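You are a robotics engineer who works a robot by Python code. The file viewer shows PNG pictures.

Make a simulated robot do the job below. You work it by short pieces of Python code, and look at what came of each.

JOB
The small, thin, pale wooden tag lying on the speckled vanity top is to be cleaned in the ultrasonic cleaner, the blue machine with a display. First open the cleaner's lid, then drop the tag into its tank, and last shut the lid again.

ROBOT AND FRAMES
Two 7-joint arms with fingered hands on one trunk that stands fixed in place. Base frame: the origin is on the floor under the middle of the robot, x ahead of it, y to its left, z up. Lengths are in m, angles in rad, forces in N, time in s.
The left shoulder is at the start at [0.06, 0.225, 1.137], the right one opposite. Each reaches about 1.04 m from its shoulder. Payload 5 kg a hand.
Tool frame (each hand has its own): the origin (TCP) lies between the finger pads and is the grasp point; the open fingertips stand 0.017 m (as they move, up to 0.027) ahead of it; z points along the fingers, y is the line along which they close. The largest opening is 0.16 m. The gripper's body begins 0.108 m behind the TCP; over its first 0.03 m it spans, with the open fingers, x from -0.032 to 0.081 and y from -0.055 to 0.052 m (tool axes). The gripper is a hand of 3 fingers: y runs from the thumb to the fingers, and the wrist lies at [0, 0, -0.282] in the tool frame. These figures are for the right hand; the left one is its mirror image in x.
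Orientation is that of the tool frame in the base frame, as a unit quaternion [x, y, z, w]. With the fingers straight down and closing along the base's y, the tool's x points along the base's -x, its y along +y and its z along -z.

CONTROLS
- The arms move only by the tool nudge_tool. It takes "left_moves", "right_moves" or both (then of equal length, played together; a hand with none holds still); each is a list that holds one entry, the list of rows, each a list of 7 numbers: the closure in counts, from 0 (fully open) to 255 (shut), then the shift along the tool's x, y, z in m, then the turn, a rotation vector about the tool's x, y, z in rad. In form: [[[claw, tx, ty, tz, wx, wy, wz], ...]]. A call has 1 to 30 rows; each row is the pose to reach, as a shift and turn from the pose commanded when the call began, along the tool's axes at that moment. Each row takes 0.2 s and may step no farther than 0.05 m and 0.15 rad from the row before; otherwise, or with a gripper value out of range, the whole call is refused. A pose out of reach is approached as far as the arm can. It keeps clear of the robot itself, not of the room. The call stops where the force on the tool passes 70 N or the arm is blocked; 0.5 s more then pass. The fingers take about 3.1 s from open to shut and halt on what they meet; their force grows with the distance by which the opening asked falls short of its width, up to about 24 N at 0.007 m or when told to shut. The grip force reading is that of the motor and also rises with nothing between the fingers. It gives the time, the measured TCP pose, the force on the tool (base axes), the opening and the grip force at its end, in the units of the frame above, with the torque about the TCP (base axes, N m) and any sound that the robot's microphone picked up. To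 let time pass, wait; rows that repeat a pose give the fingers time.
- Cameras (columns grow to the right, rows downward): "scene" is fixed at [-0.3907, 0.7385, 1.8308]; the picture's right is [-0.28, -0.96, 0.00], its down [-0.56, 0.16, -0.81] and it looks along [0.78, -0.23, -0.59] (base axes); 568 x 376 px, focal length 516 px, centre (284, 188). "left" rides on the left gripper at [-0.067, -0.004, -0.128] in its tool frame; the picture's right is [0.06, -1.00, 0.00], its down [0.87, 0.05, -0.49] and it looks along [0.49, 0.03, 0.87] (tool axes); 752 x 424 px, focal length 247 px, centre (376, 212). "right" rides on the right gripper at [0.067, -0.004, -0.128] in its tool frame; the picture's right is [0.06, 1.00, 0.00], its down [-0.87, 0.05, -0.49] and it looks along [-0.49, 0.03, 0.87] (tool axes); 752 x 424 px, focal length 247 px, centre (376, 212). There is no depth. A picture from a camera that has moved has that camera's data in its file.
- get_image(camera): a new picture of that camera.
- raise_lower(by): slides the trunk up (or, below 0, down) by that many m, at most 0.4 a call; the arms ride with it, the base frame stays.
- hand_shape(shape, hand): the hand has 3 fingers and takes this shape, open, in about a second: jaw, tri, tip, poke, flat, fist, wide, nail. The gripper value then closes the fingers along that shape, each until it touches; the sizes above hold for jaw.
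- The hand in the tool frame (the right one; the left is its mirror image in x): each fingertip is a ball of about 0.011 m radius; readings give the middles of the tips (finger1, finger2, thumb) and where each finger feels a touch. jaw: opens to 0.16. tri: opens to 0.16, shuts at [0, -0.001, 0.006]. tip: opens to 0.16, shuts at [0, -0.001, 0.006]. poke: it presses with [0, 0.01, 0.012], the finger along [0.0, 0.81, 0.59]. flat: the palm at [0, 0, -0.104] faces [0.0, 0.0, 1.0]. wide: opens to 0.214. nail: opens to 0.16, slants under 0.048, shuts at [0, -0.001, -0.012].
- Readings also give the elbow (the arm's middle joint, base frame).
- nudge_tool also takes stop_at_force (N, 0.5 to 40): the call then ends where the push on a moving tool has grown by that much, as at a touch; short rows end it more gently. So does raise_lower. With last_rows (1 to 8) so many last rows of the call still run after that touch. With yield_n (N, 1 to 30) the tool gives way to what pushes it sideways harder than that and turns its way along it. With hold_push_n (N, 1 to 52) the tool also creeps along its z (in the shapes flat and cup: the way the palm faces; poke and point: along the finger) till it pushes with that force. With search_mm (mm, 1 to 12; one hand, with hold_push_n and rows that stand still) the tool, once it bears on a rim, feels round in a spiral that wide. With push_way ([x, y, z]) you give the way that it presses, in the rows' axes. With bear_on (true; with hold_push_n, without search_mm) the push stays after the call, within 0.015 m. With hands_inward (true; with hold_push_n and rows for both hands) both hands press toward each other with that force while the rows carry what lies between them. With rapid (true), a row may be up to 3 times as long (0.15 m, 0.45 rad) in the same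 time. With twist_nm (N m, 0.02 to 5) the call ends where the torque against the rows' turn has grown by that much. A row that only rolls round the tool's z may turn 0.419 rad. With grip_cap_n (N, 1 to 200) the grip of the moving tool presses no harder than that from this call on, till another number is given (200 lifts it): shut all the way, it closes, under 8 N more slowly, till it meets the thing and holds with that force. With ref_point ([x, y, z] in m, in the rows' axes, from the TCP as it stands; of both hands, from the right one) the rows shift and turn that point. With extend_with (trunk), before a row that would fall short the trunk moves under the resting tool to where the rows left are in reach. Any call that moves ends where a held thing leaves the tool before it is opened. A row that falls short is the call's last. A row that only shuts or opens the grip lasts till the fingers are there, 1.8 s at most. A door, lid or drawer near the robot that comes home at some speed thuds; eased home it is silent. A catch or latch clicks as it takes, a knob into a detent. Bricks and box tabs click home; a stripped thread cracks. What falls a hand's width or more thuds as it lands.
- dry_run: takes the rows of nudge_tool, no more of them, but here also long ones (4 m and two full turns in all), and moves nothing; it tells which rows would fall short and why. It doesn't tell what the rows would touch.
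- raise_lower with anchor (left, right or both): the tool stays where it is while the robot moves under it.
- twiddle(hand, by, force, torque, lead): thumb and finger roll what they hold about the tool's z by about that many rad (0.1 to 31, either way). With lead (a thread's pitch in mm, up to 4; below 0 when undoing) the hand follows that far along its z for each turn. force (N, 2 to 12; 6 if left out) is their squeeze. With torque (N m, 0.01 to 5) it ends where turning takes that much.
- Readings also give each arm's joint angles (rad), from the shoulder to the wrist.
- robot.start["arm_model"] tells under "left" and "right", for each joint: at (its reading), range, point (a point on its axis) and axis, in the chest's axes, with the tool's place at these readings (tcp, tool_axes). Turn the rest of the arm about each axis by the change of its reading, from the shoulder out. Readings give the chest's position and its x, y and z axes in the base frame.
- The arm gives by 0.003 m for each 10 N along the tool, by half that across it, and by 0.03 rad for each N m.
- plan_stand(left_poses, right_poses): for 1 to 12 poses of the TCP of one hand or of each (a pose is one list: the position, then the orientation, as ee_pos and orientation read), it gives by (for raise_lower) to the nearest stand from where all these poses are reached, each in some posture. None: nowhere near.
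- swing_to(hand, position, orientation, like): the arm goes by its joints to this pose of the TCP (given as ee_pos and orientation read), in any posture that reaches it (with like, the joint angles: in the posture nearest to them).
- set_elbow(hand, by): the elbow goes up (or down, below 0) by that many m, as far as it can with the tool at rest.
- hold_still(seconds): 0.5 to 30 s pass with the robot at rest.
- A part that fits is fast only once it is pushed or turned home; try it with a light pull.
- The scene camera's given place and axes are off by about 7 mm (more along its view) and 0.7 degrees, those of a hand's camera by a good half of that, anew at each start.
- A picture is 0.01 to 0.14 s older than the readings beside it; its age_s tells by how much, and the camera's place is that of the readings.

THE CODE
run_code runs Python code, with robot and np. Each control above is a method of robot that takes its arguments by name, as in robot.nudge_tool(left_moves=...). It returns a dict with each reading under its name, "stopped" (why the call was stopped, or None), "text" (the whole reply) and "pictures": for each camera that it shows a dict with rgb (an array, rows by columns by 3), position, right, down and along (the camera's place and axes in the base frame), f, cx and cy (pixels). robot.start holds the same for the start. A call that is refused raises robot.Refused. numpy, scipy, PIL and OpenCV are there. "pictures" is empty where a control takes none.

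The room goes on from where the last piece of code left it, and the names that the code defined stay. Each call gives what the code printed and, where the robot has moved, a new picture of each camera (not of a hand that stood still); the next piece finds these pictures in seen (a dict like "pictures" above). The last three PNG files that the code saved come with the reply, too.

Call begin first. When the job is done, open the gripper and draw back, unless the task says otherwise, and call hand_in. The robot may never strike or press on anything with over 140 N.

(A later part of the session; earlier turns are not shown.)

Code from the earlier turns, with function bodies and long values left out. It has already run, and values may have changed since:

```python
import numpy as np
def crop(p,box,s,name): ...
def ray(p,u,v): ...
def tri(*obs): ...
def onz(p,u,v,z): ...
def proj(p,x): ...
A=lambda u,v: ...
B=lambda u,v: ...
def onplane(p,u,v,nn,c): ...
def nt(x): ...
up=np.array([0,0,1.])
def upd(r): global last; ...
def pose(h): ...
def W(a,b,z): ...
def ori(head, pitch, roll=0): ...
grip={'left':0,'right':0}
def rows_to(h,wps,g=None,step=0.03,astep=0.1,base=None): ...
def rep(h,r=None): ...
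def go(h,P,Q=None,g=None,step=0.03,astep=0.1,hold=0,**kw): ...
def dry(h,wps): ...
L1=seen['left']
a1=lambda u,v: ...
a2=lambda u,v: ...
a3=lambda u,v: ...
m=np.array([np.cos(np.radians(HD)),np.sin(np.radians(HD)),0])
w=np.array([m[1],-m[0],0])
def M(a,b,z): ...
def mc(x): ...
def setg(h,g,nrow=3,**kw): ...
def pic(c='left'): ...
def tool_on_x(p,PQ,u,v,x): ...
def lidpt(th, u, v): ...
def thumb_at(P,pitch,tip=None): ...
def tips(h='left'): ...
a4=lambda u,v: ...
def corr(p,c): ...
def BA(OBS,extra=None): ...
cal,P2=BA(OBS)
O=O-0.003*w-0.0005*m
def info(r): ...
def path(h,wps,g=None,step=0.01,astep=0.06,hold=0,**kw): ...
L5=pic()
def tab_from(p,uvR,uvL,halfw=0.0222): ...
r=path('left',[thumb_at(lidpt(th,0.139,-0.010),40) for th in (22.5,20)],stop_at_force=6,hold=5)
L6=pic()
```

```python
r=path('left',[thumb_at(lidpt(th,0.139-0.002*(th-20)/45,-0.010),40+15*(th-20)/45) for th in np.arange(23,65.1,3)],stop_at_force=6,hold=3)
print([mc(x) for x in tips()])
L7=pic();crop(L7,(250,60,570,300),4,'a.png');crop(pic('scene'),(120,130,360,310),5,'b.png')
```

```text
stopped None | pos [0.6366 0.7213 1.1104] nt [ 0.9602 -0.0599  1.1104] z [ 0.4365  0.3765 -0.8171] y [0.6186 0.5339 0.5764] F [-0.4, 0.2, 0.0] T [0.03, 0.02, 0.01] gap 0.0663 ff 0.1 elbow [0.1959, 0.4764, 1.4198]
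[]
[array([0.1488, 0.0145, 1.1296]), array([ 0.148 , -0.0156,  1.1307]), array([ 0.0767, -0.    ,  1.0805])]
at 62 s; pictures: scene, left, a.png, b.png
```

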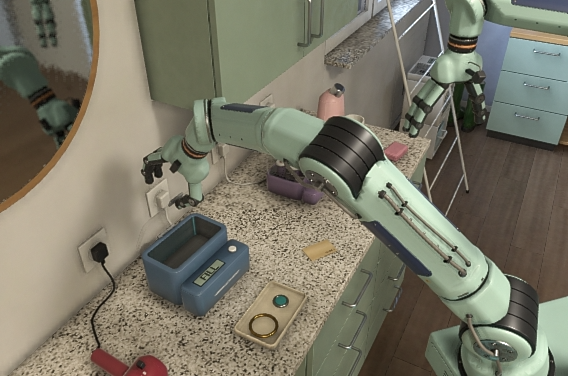

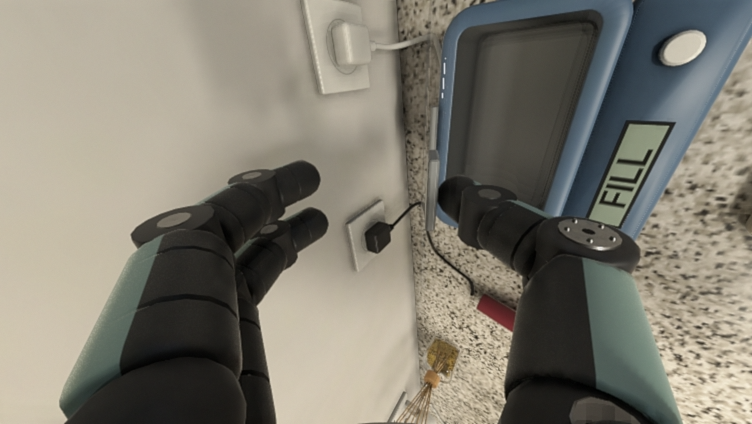

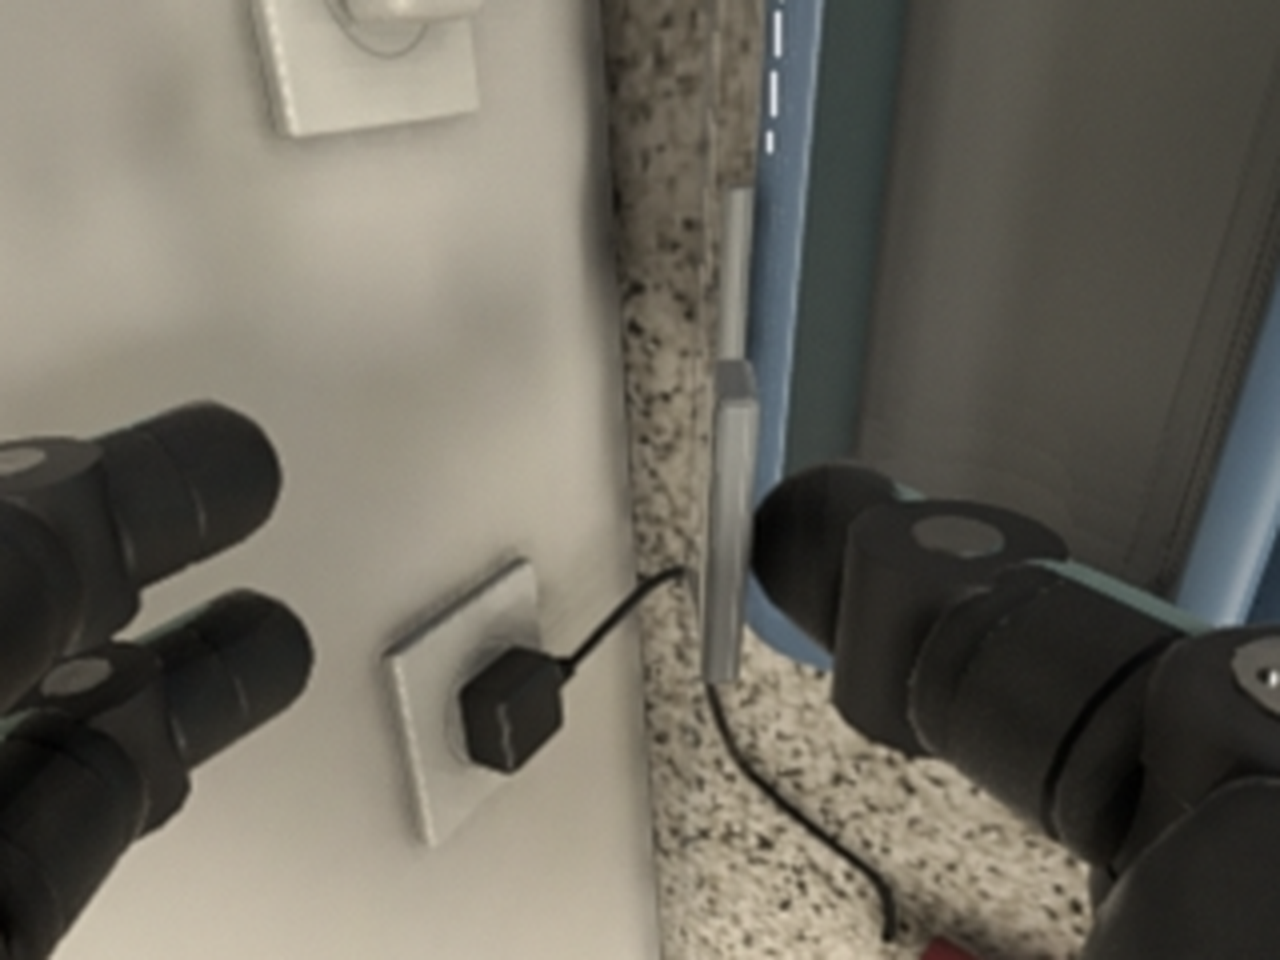

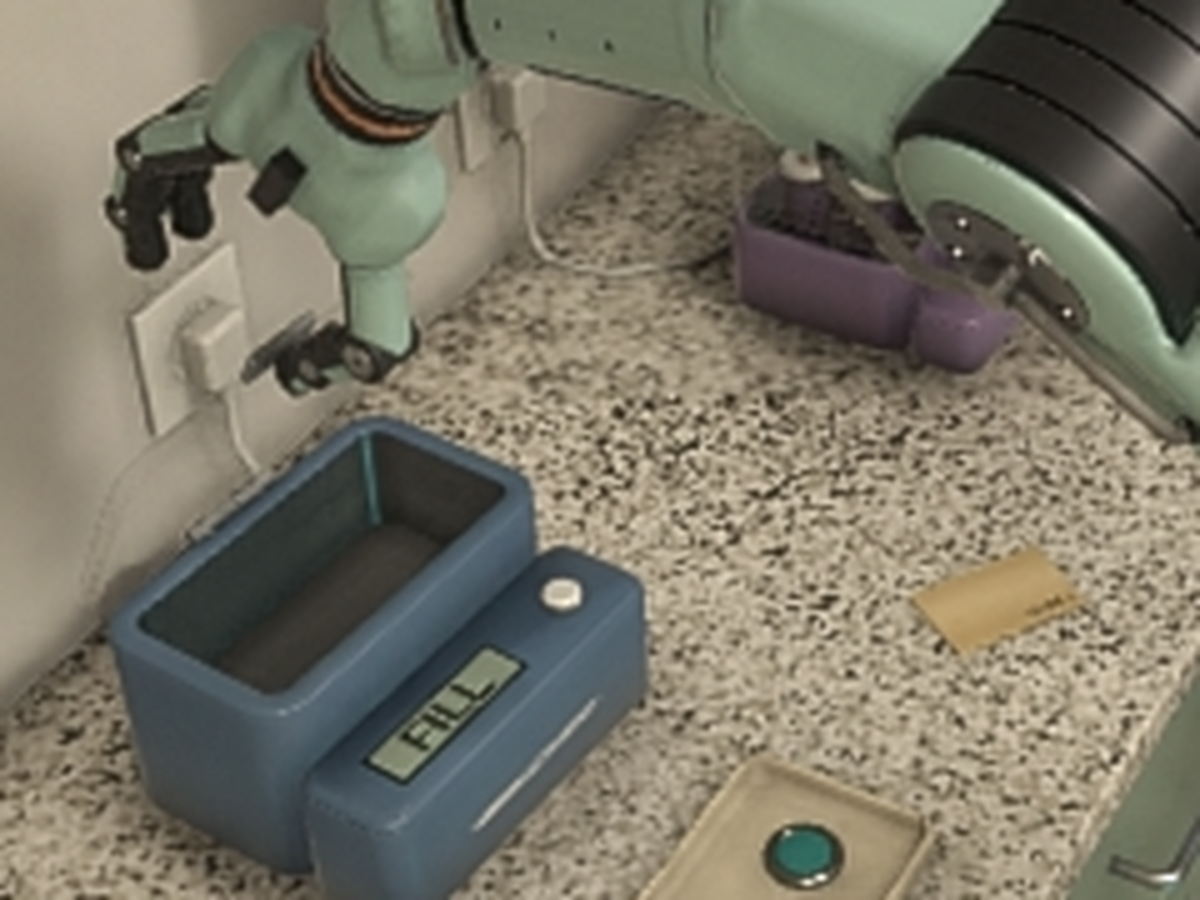

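```python
def thtip(g): return np.array([0,-0.0443+(g-150)*0.000308,0.0047])
def rows_g(h,wps):
    p0,R0=pose(h)
    return [[float(g)]+R0.inv().apply(P-p0).tolist()+(R0.inv()*Q).as_rotvec().tolist() for g,(P,Q) in wps]
def run_g(h,wps,hold=0,**kw):
    rows=rows_g(h,wps);rows+=[rows[-1]]*hold;grip[h]=wps[-1][0]
    r=upd(robot.nudge_tool(**{h+'_moves':[rows]},**kw));rep(h,r);info(r);return r
def cage(th,u,pitch,g,v=-0.010): return (g,thumb_at(lidpt(th,u,v),pitch,thtip(g)))
w1=[cage(65+5*s,0.137-0.027*s,55+7*s,150+70*s) for s in np.linspace(0,1,15)[1:]]
w2=[cage(th,0.110,62,220) for th in np.arange(75,116,5)]
print(robot.dry_run(left_moves=[rows_g('left',w1+w2)])['text'])
r=run_g('left',w1,hold=3,stop_at_force=5)
print([mc(x) for x in tips()])
L8=pic();crop(L8,(250,60,570,300),4,'a.png');crop(pic('scene'),(120,130,360,310),5,'b.png')
```

```text
every row is in reach
left fingertips at the last pose, as now bent (base frame): [[0.745, 0.793, 1.096], [0.725, 0.816, 1.096], [0.675, 0.754, 1.056]]
stopped None | pos [0.6391 0.7244 1.077 ] nt [ 0.9641 -0.0603  1.077 ] z [ 0.3568  0.3033 -0.8836] y [0.6745 0.5707 0.4683] F [-0.3, -0.1, 0.1] T [-0.01, 0.01, 0.0] gap 0.0205 ff 0.0 elbow [0.2172, 0.4958, 1.3876]
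[]
[array([0.1354, 0.0143, 1.0808]), array([ 0.1355, -0.016 ,  1.0815]), array([ 0.0966, -0.0009,  1.0628])]
at 66 s; pictures: scene, left, a.png, b.png
```

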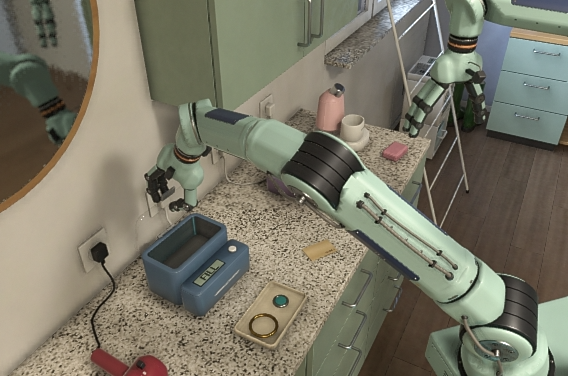

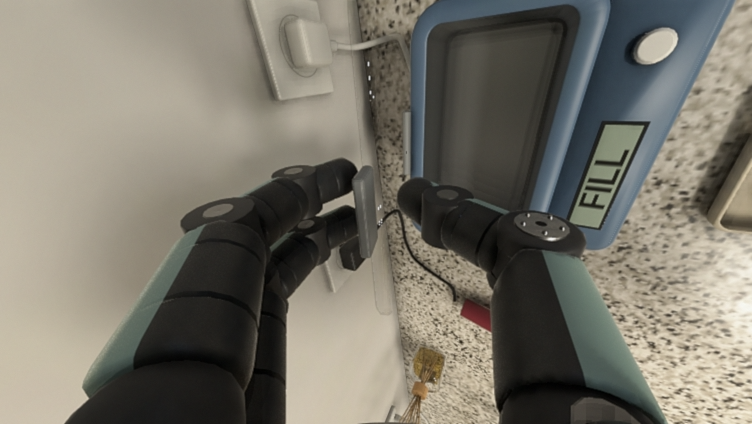

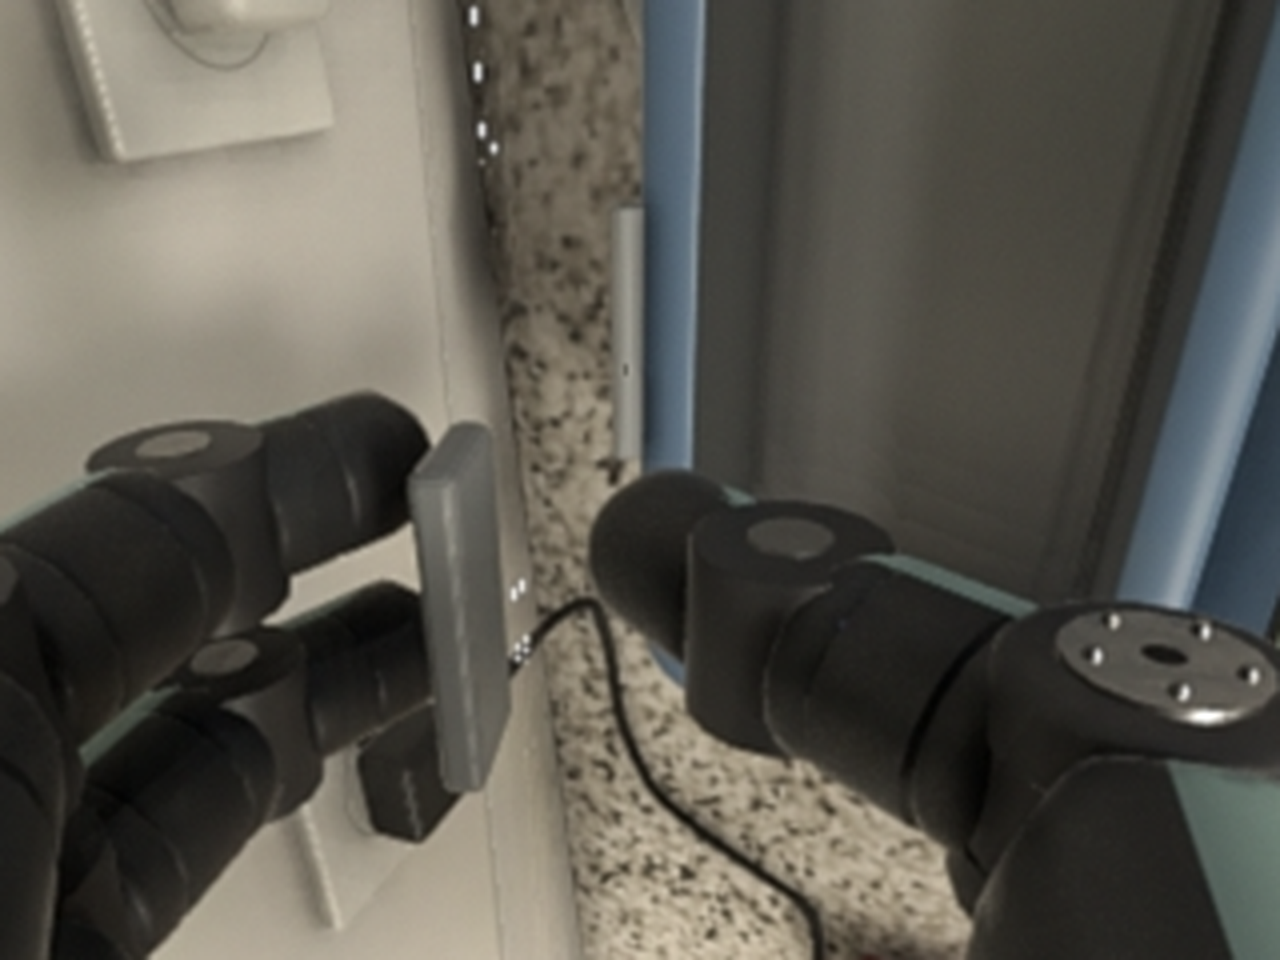

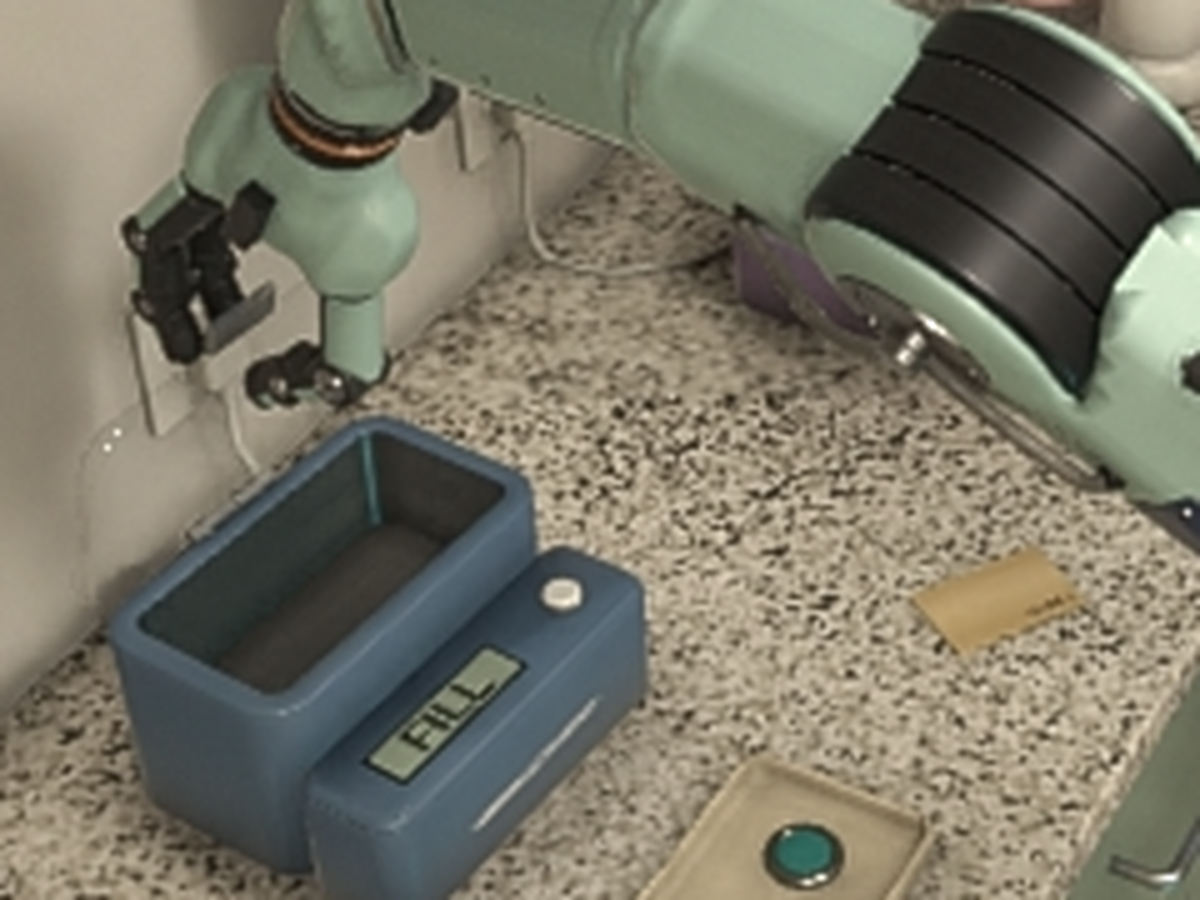

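```python
print(tab_from(L8,(250+425/4,60+482/4),(250+452/4,60+790/4)))
r=run_g('left',[cage(th,0.110,62,220) for th in np.arange(72,92.1,2)],hold=3,stop_at_force=3)
print([mc(x) for x in tips()])
L9=pic();crop(L9,(250,60,570,300),4,'a.png');crop(pic('scene'),(120,130,360,310),5,'b.png')
```

```text
[array([0.1129, 0.0222, 1.1005]), array([ 0.1131, -0.0222,  1.102 ])]
stopped None | pos [0.6717 0.7494 1.0858] nt [ 1.0049 -0.0549  1.0858] z [ 0.3568  0.3033 -0.8836] y [0.6745 0.5707 0.4683] F [-0.7, -1.3, -0.6] T [0.02, 0.01, 0.02] gap 0.0214 ff 0.0 elbow [0.2522, 0.5162, 1.3431]
[]
[array([0.1764, 0.0164, 1.0896]), array([ 0.1765, -0.0139,  1.0903]), array([0.1365, 0.0011, 1.0711])]
at 69 s; pictures: scene, left, a.png, b.png
```

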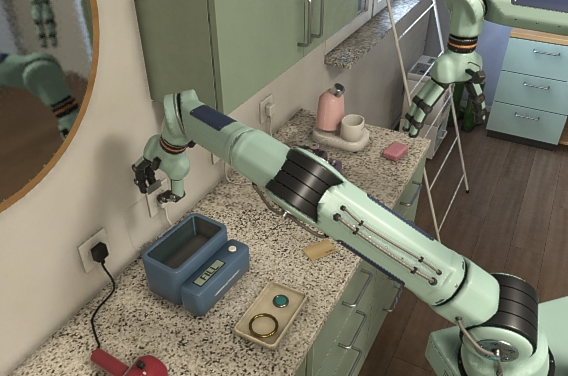

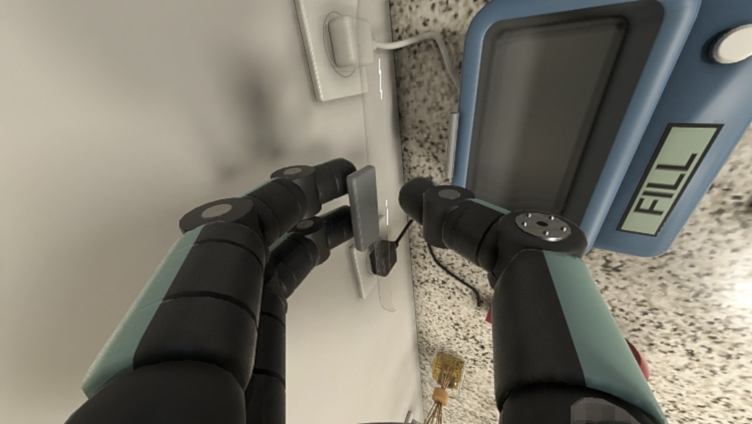

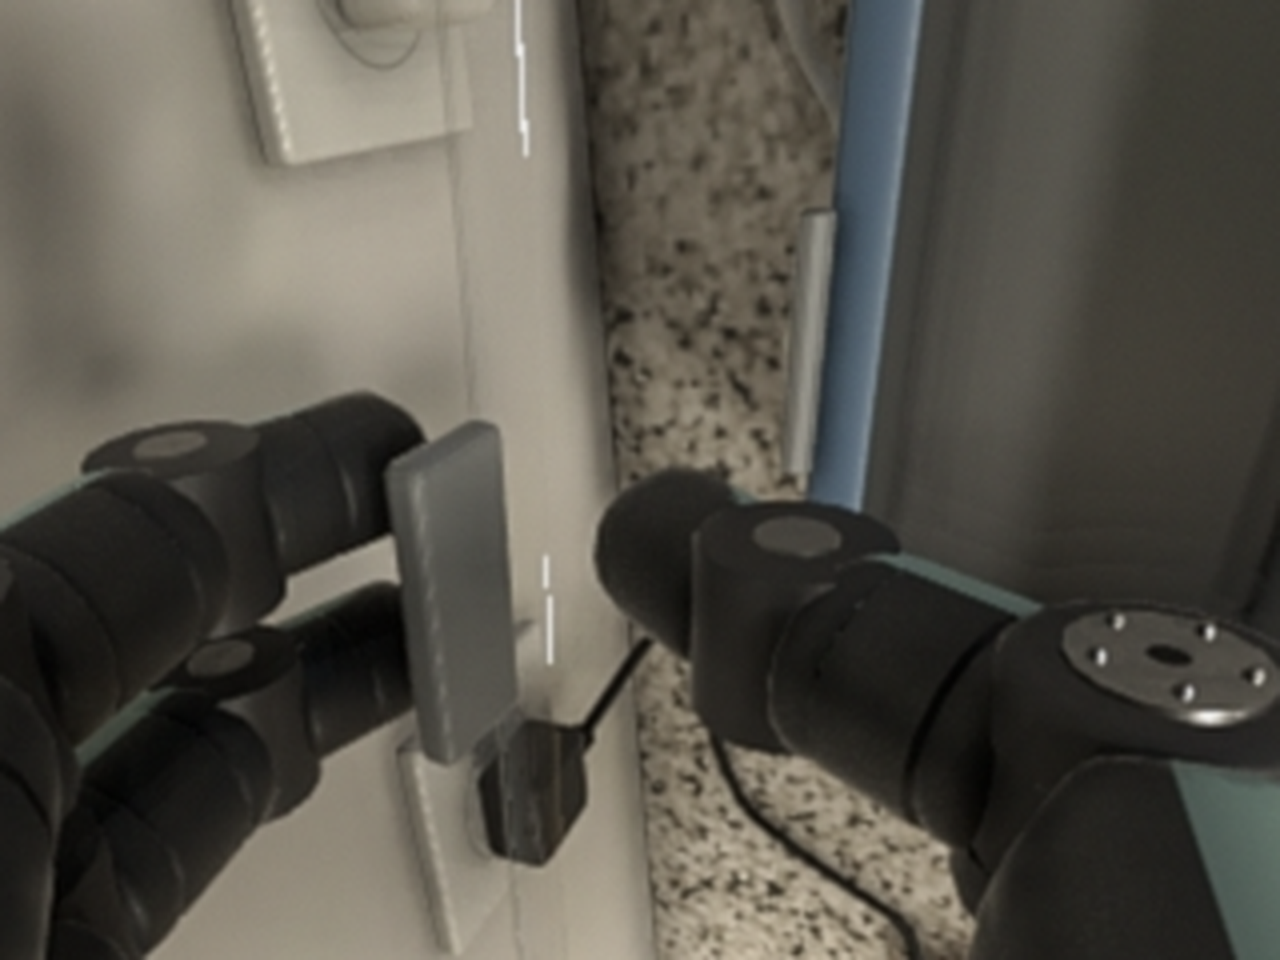

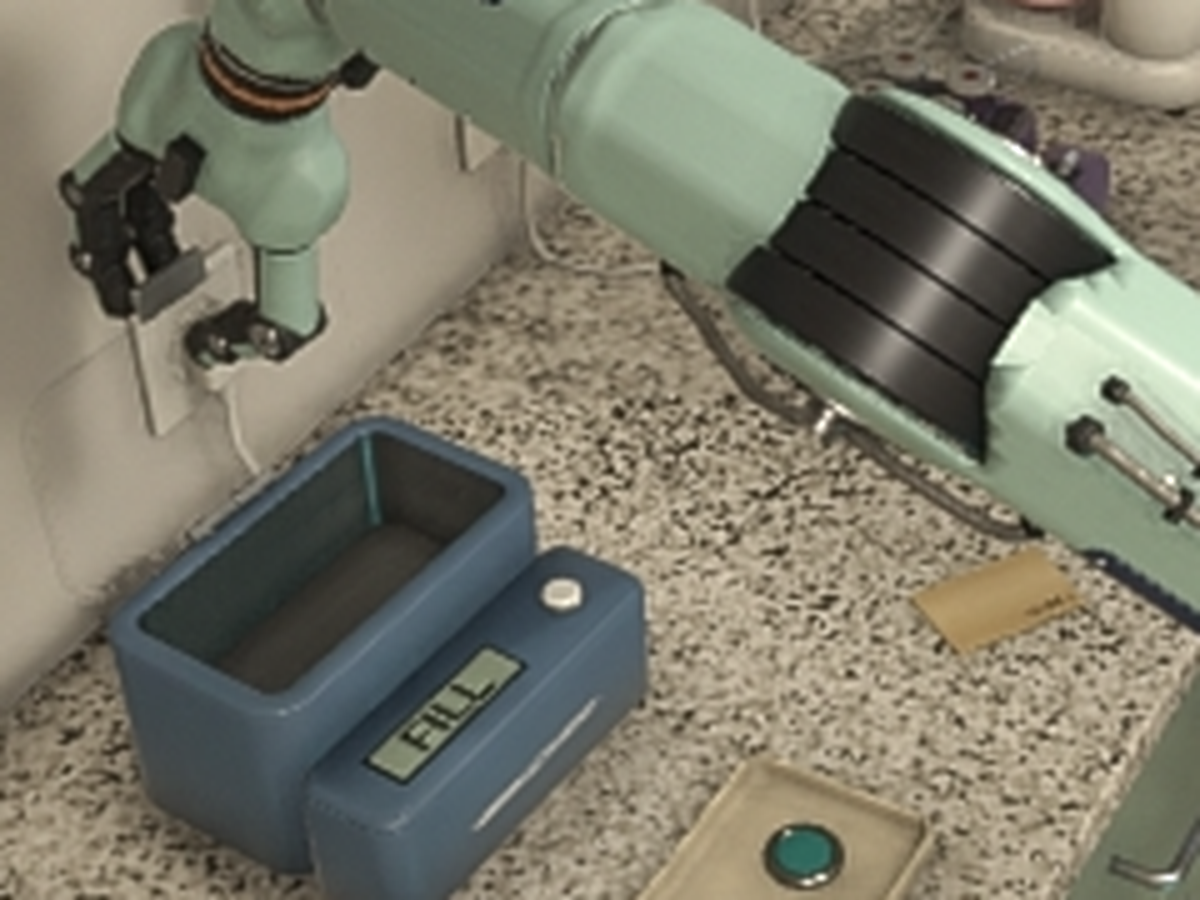

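```python
print(tab_from(L9,(250+390/4,60+462/4),(250+425/4,60+755/4)))
r=run_g('left',[cage(th,0.110,62,220) for th in np.arange(93,100.1,1)],hold=3,stop_at_force=2.5)
print([mc(x) for x in tips()])
L10=pic();crop(L10,(250,60,570,300),4,'a.png');crop(pic('scene'),(100,110,340,290),5,'b.png')
```

```text
[array([0.1641, 0.0222, 1.1039]), array([ 0.1636, -0.0222,  1.1053])]
stopped None | pos [0.6813 0.7609 1.0881] nt [ 1.0198 -0.0563  1.0881] z [ 0.3628  0.3031 -0.8812] y [0.6661 0.577  0.4727] F [-0.1, 0.3, -0.1] T [0.03, 0.0, -0.03] gap 0.0214 ff 0.1 elbow [0.262, 0.5184, 1.3253]
[]
[array([0.1912, 0.0137, 1.0921]), array([ 0.1911, -0.0166,  1.0925]), array([ 0.1514, -0.0012,  1.0733])]
at 71 s; pictures: scene, left, a.png, b.png
```

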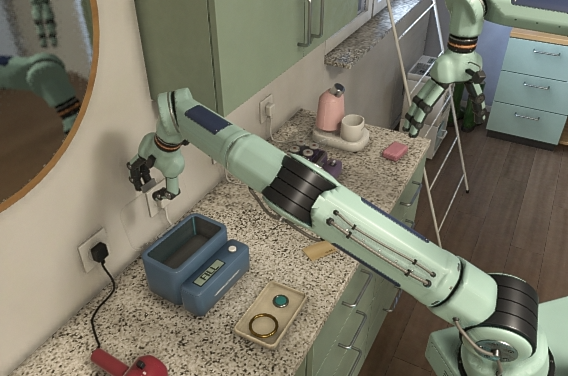

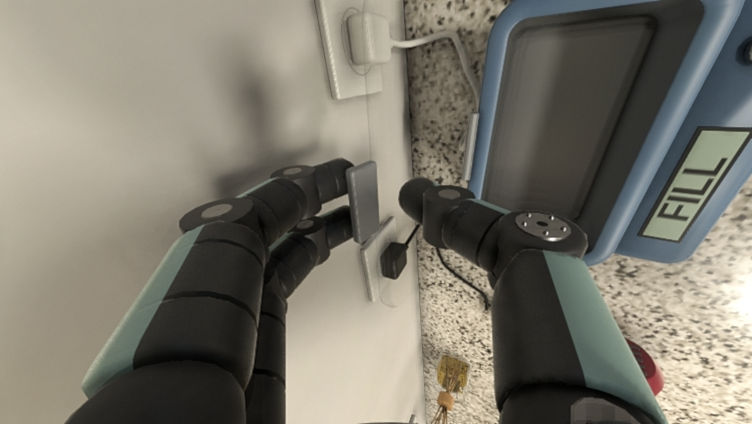

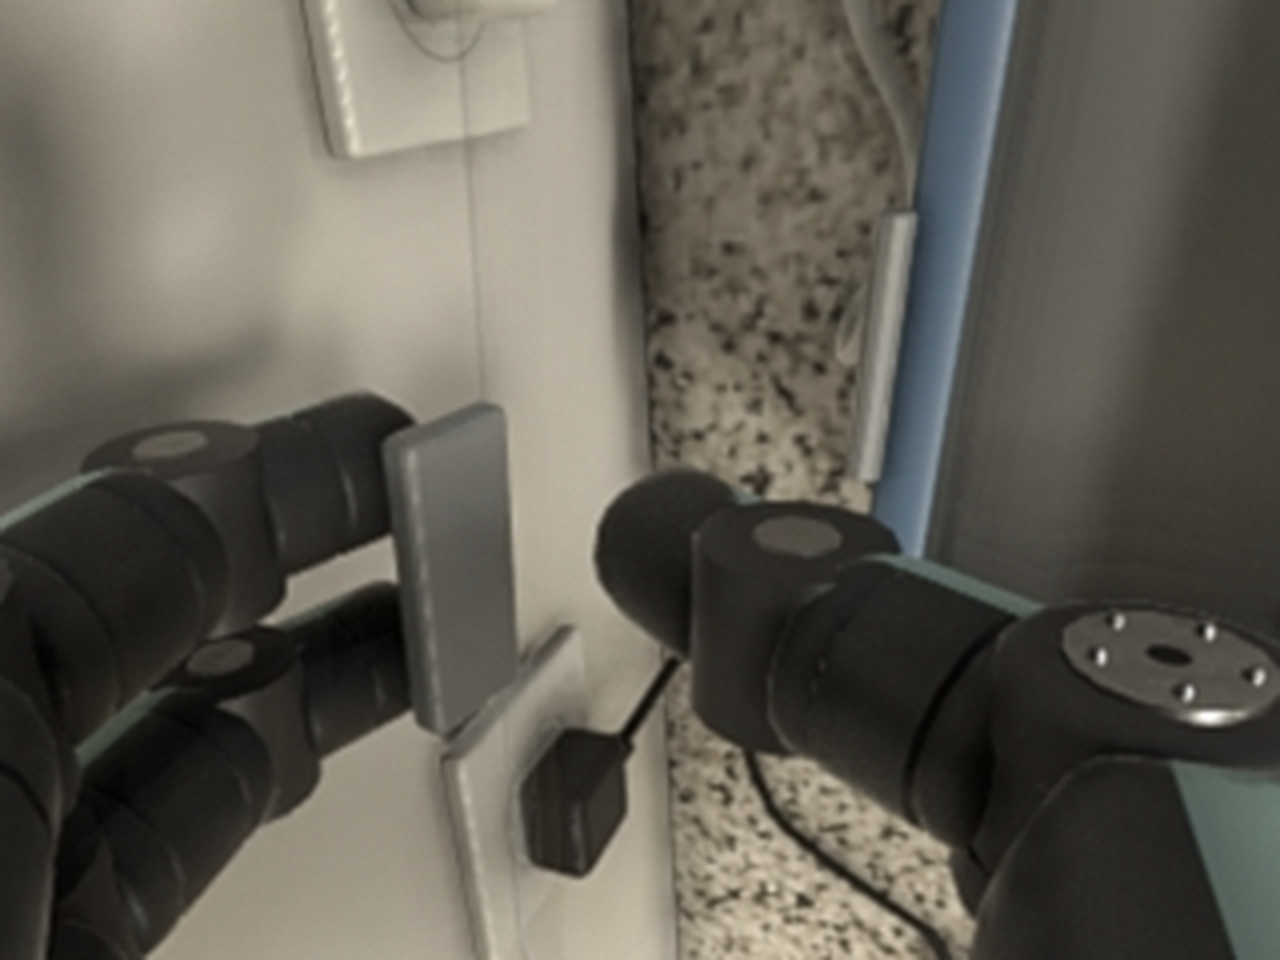

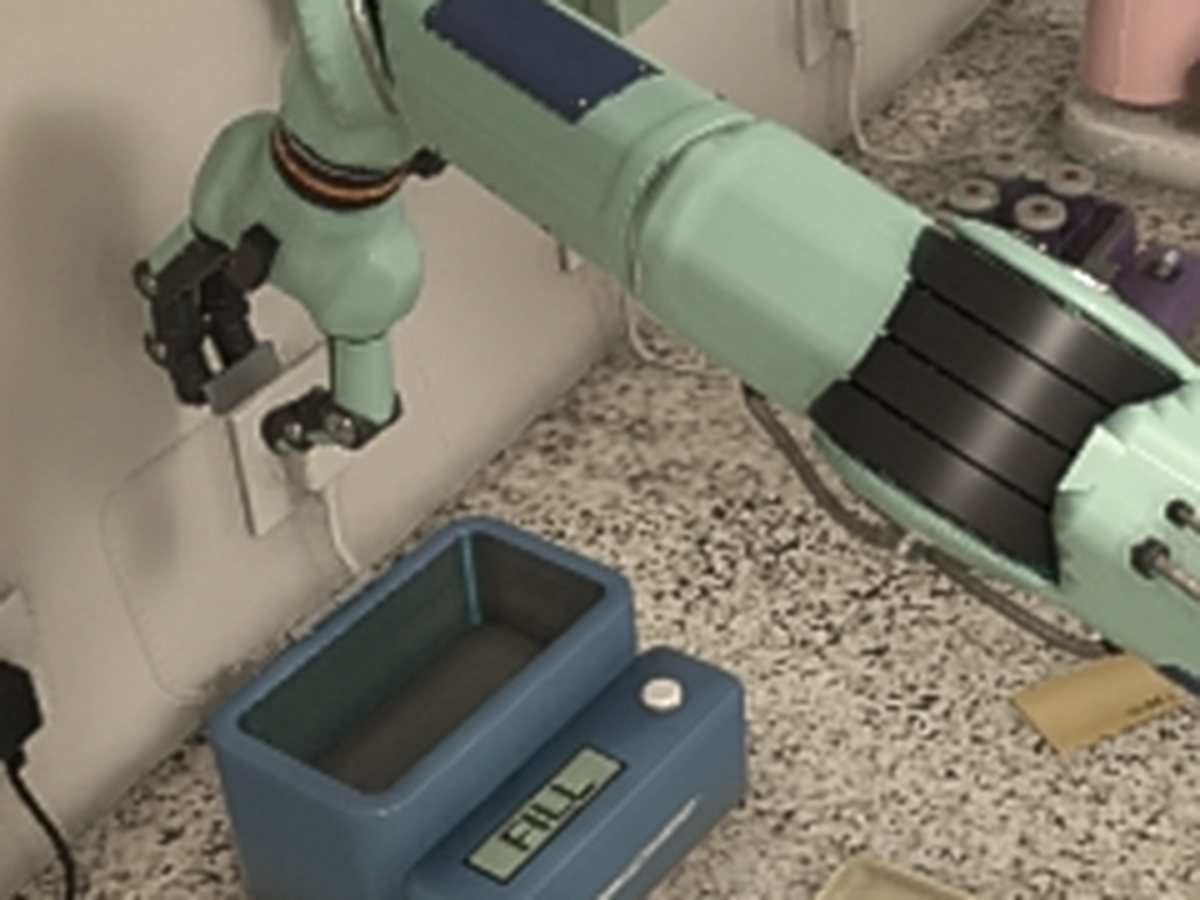

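```python
def tric(*obs): return tri(*[(corr(p,cal),u,v) for p,u,v in obs])
x,e=tric(a2(866,277),a3(1123,98),(L1,400,59));print('socket',mc(x),nt(x),e)
print(tab_from(L10,(250+385/4,60+440/4),(250+415/4,60+725/4)))
r=run_g('left',[cage(th,0.109,62,220) for th in np.arange(101,105.1,1)],hold=3,stop_at_force=2.5)
print([mc(x) for x in tips()])
L11=pic();crop(L11,(250,60,570,300),4,'a.png');crop(pic('scene'),(100,110,340,290),5,'b.png')
```

```text
socket [0.2457 0.0466 0.9324] [ 1.0917 -0.0025  0.9324] [0.0009, 0.0003, 0.001]
[array([0.1826, 0.0222, 1.0993]), array([ 0.1821, -0.0222,  1.1009])]
stopped None | pos [0.6897 0.7641 1.0849] nt [ 1.028  -0.0526  1.0849] z [ 0.3555  0.3045 -0.8837] y [0.6701 0.5761 0.4681] F [-0.6, -1.7, 0.1] T [0.0, 0.03, 0.0] gap 0.0231 ff 0.1 elbow [0.2733, 0.5162, 1.3121]
['left_touch: [-, -, [-0.0002, -0.016, 0.0115]]']
[array([0.1997, 0.0168, 1.0887]), array([ 0.1996, -0.0135,  1.0893]), array([0.1595, 0.0015, 1.069 ])]
at 73 s; pictures: scene, left, a.png, b.png
```

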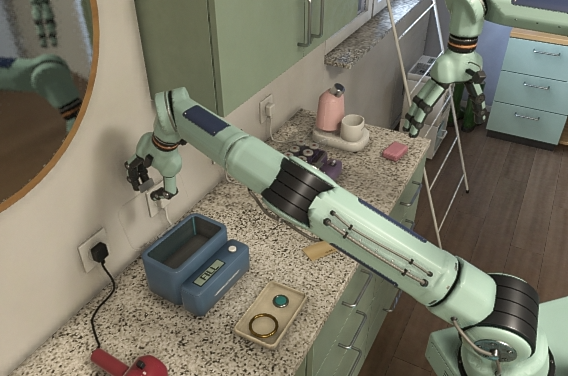

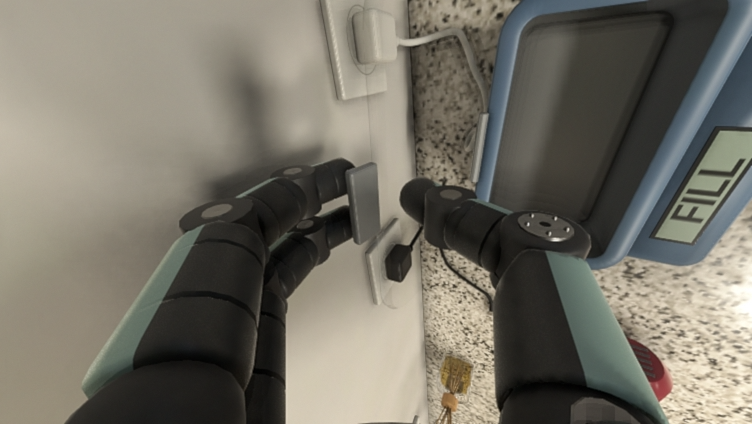

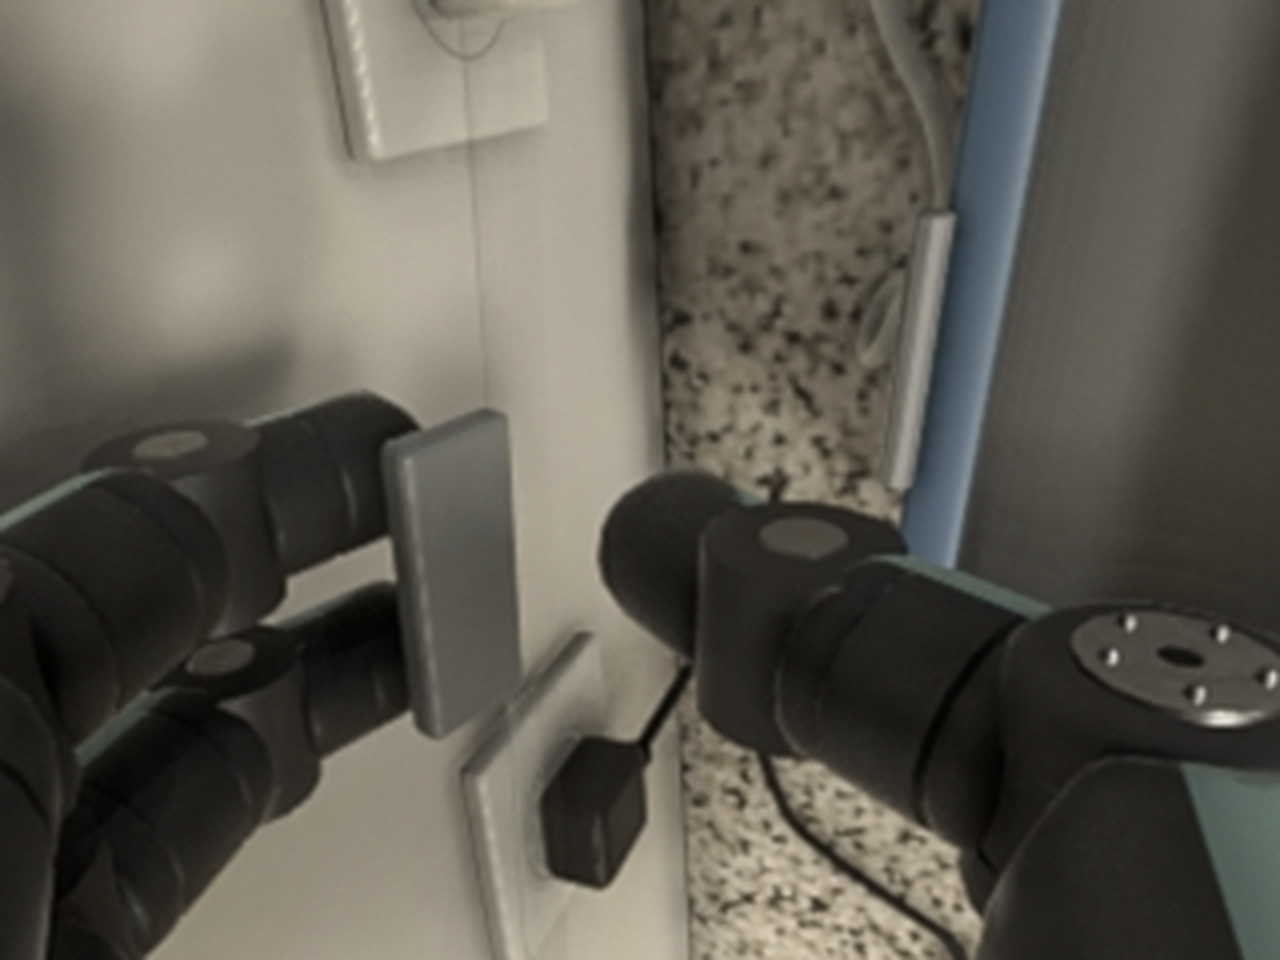

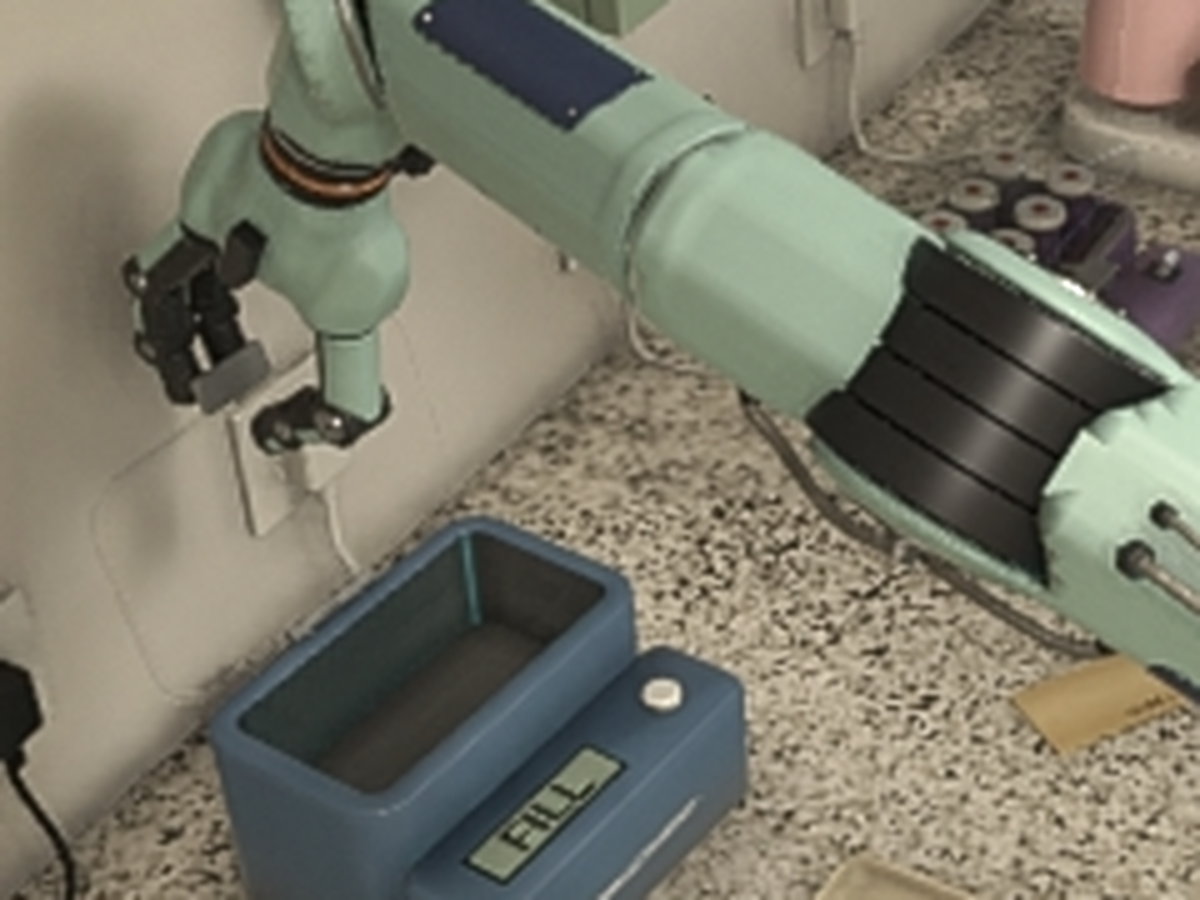

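```python
Pst,Qst=pose('left')
wl=[(212,(Pst-0.001*m,Qst))]*2+[(212,(Pst-0.001*m+s*(0.2*m+0.98*up),Qst)) for s in (0.008,0.016,0.024,0.032,0.04)]
Pt=wl[-1][1][0]
wl+=[(212,(Pt-s*m+0.1*s*up,Qst)) for s in (0.015,0.03,0.045,0.06,0.075,0.09)]
print(robot.dry_run(left_moves=[rows_g('left',wl)])['text'])
r=run_g('left',wl,stop_at_force=4)
L12=pic();crop(L12,(200,40,600,300),3,'a.png');crop(pic('scene'),(100,110,340,290),5,'b.png')
```

```text
every row is in reach
left fingertips at the last pose, as now bent (base frame): [[0.653, 0.714, 1.138], [0.633, 0.737, 1.138], [0.612, 0.699, 1.118]]
stopped None | pos [0.6266 0.7112 1.133 ] nt [ 0.946  -0.0598  1.133 ] z [ 0.3562  0.3061 -0.8829] y [0.6696 0.5754 0.4696] F [0.5, 0.5, 0.7] T [0.0, -0.03, -0.02] gap 0.0277 ff 0.1 elbow [0.1897, 0.506, 1.3943]
[]
at 79 s; pictures: scene, left, a.png, b.png
```

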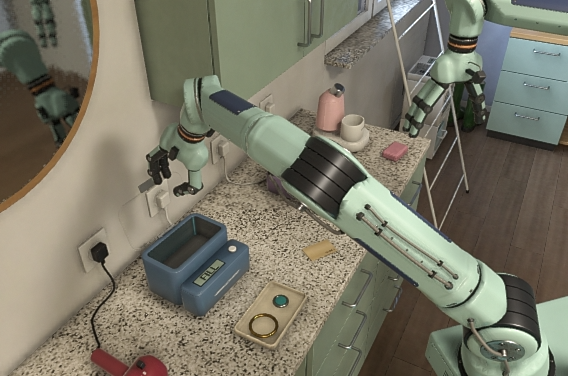

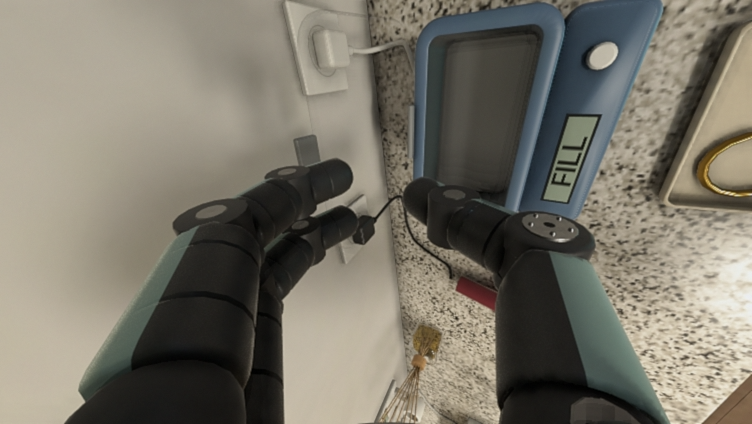

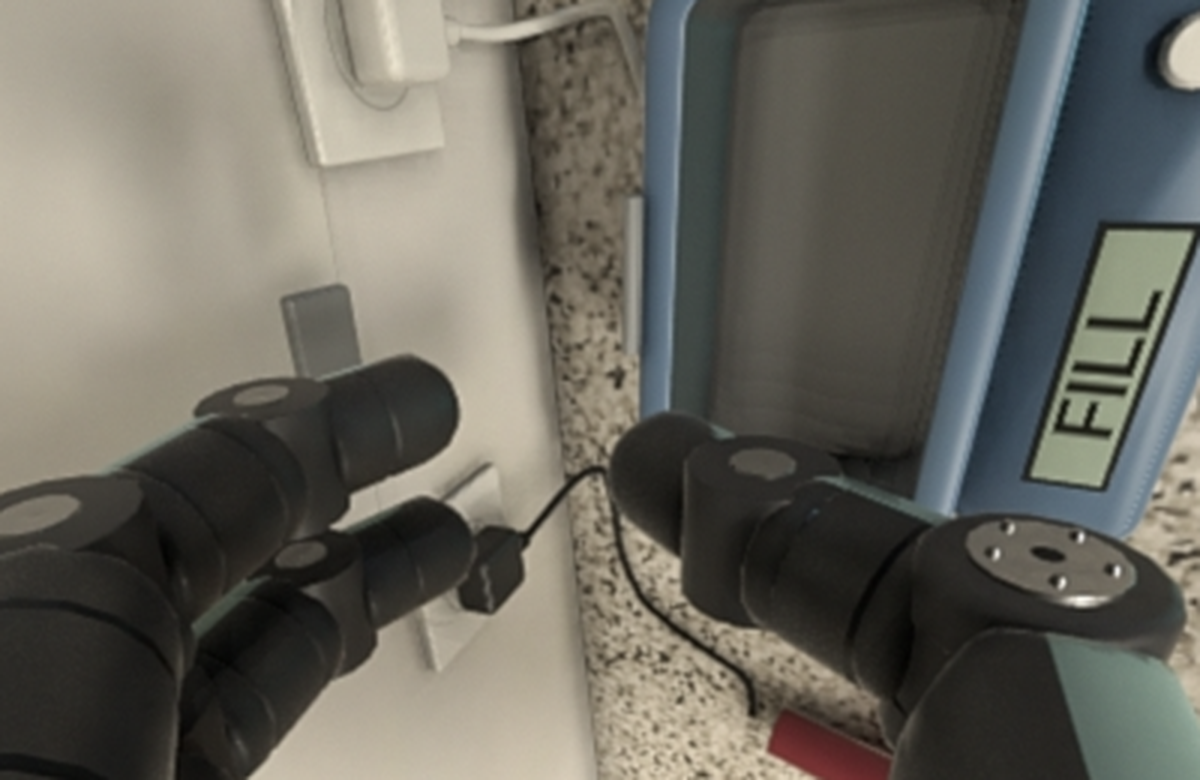

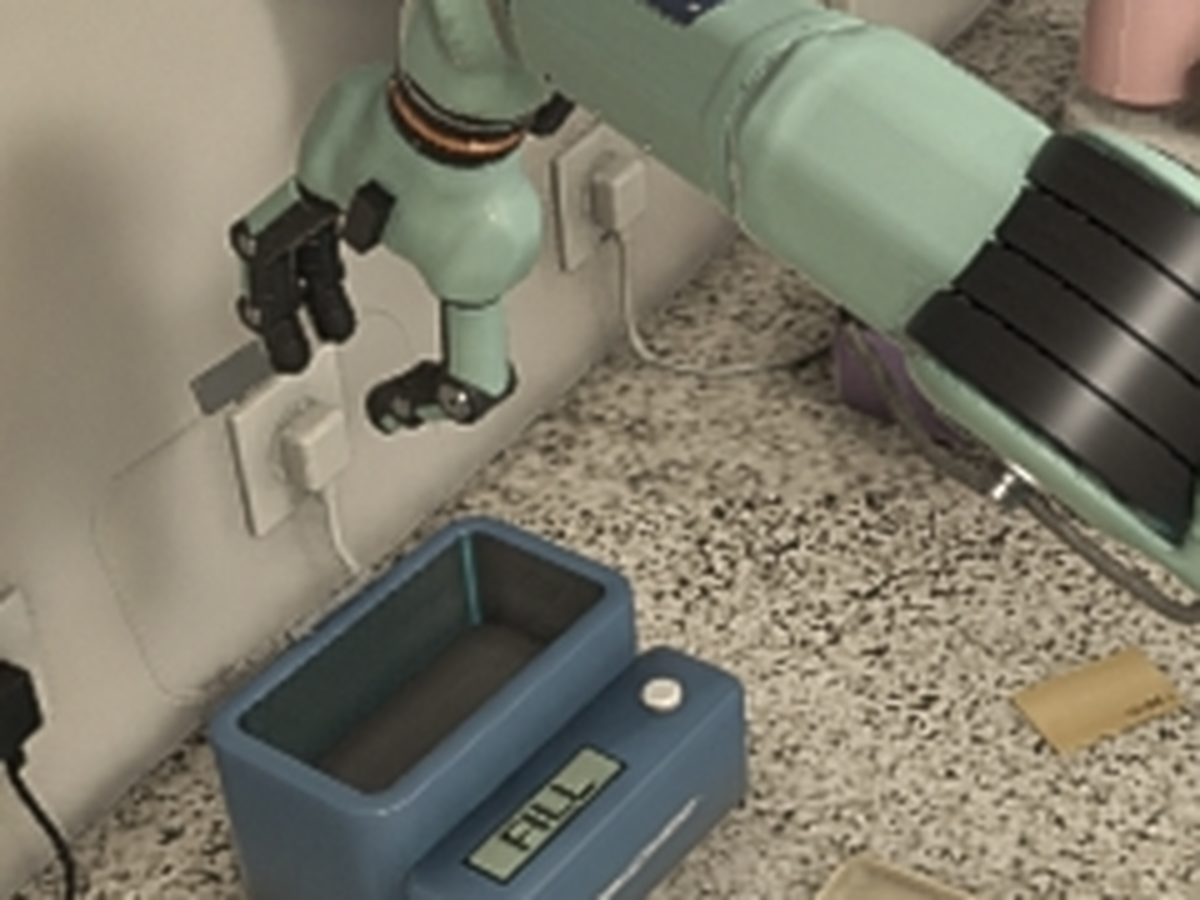

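```python
TC=np.array([0.6055,0.3416,0.843])
Qt=ori(13,90,90)
wps=[(W(0.70,-0.03,1.10),ori(30,75,90)),(np.array([TC[0],TC[1],1.0]),Qt)]
dry('left',wps+[(np.array([TC[0],TC[1],0.85]),Qt)])
r=path('left',wps,g=60,step=0.03,astep=0.1)
T1=pic();crop(T1,(276,120,496,320),5,'a.png')
```

```text
16 every row is in reach
left fingertips at the last pose, as now bent (base frame): [[0.63, 0.333, 0.844], [0.624, 0.362, 0.844], [0.579, 0.336, 0.845]]
stopped None | pos [0.6021 0.3424 1.0019] nt [0.6679 0.1836 1.0019] z [-0.0072  0.0006 -1.    ] y [ 0.9744  0.2247 -0.0069] F [0.3, 0.7, 0.5] T [-0.01, 0.01, 0.0] gap 0.1225 ff 0.2 elbow [0.2836, 0.4891, 1.349]
[]
at 84 s; pictures: scene, left, a.png
```

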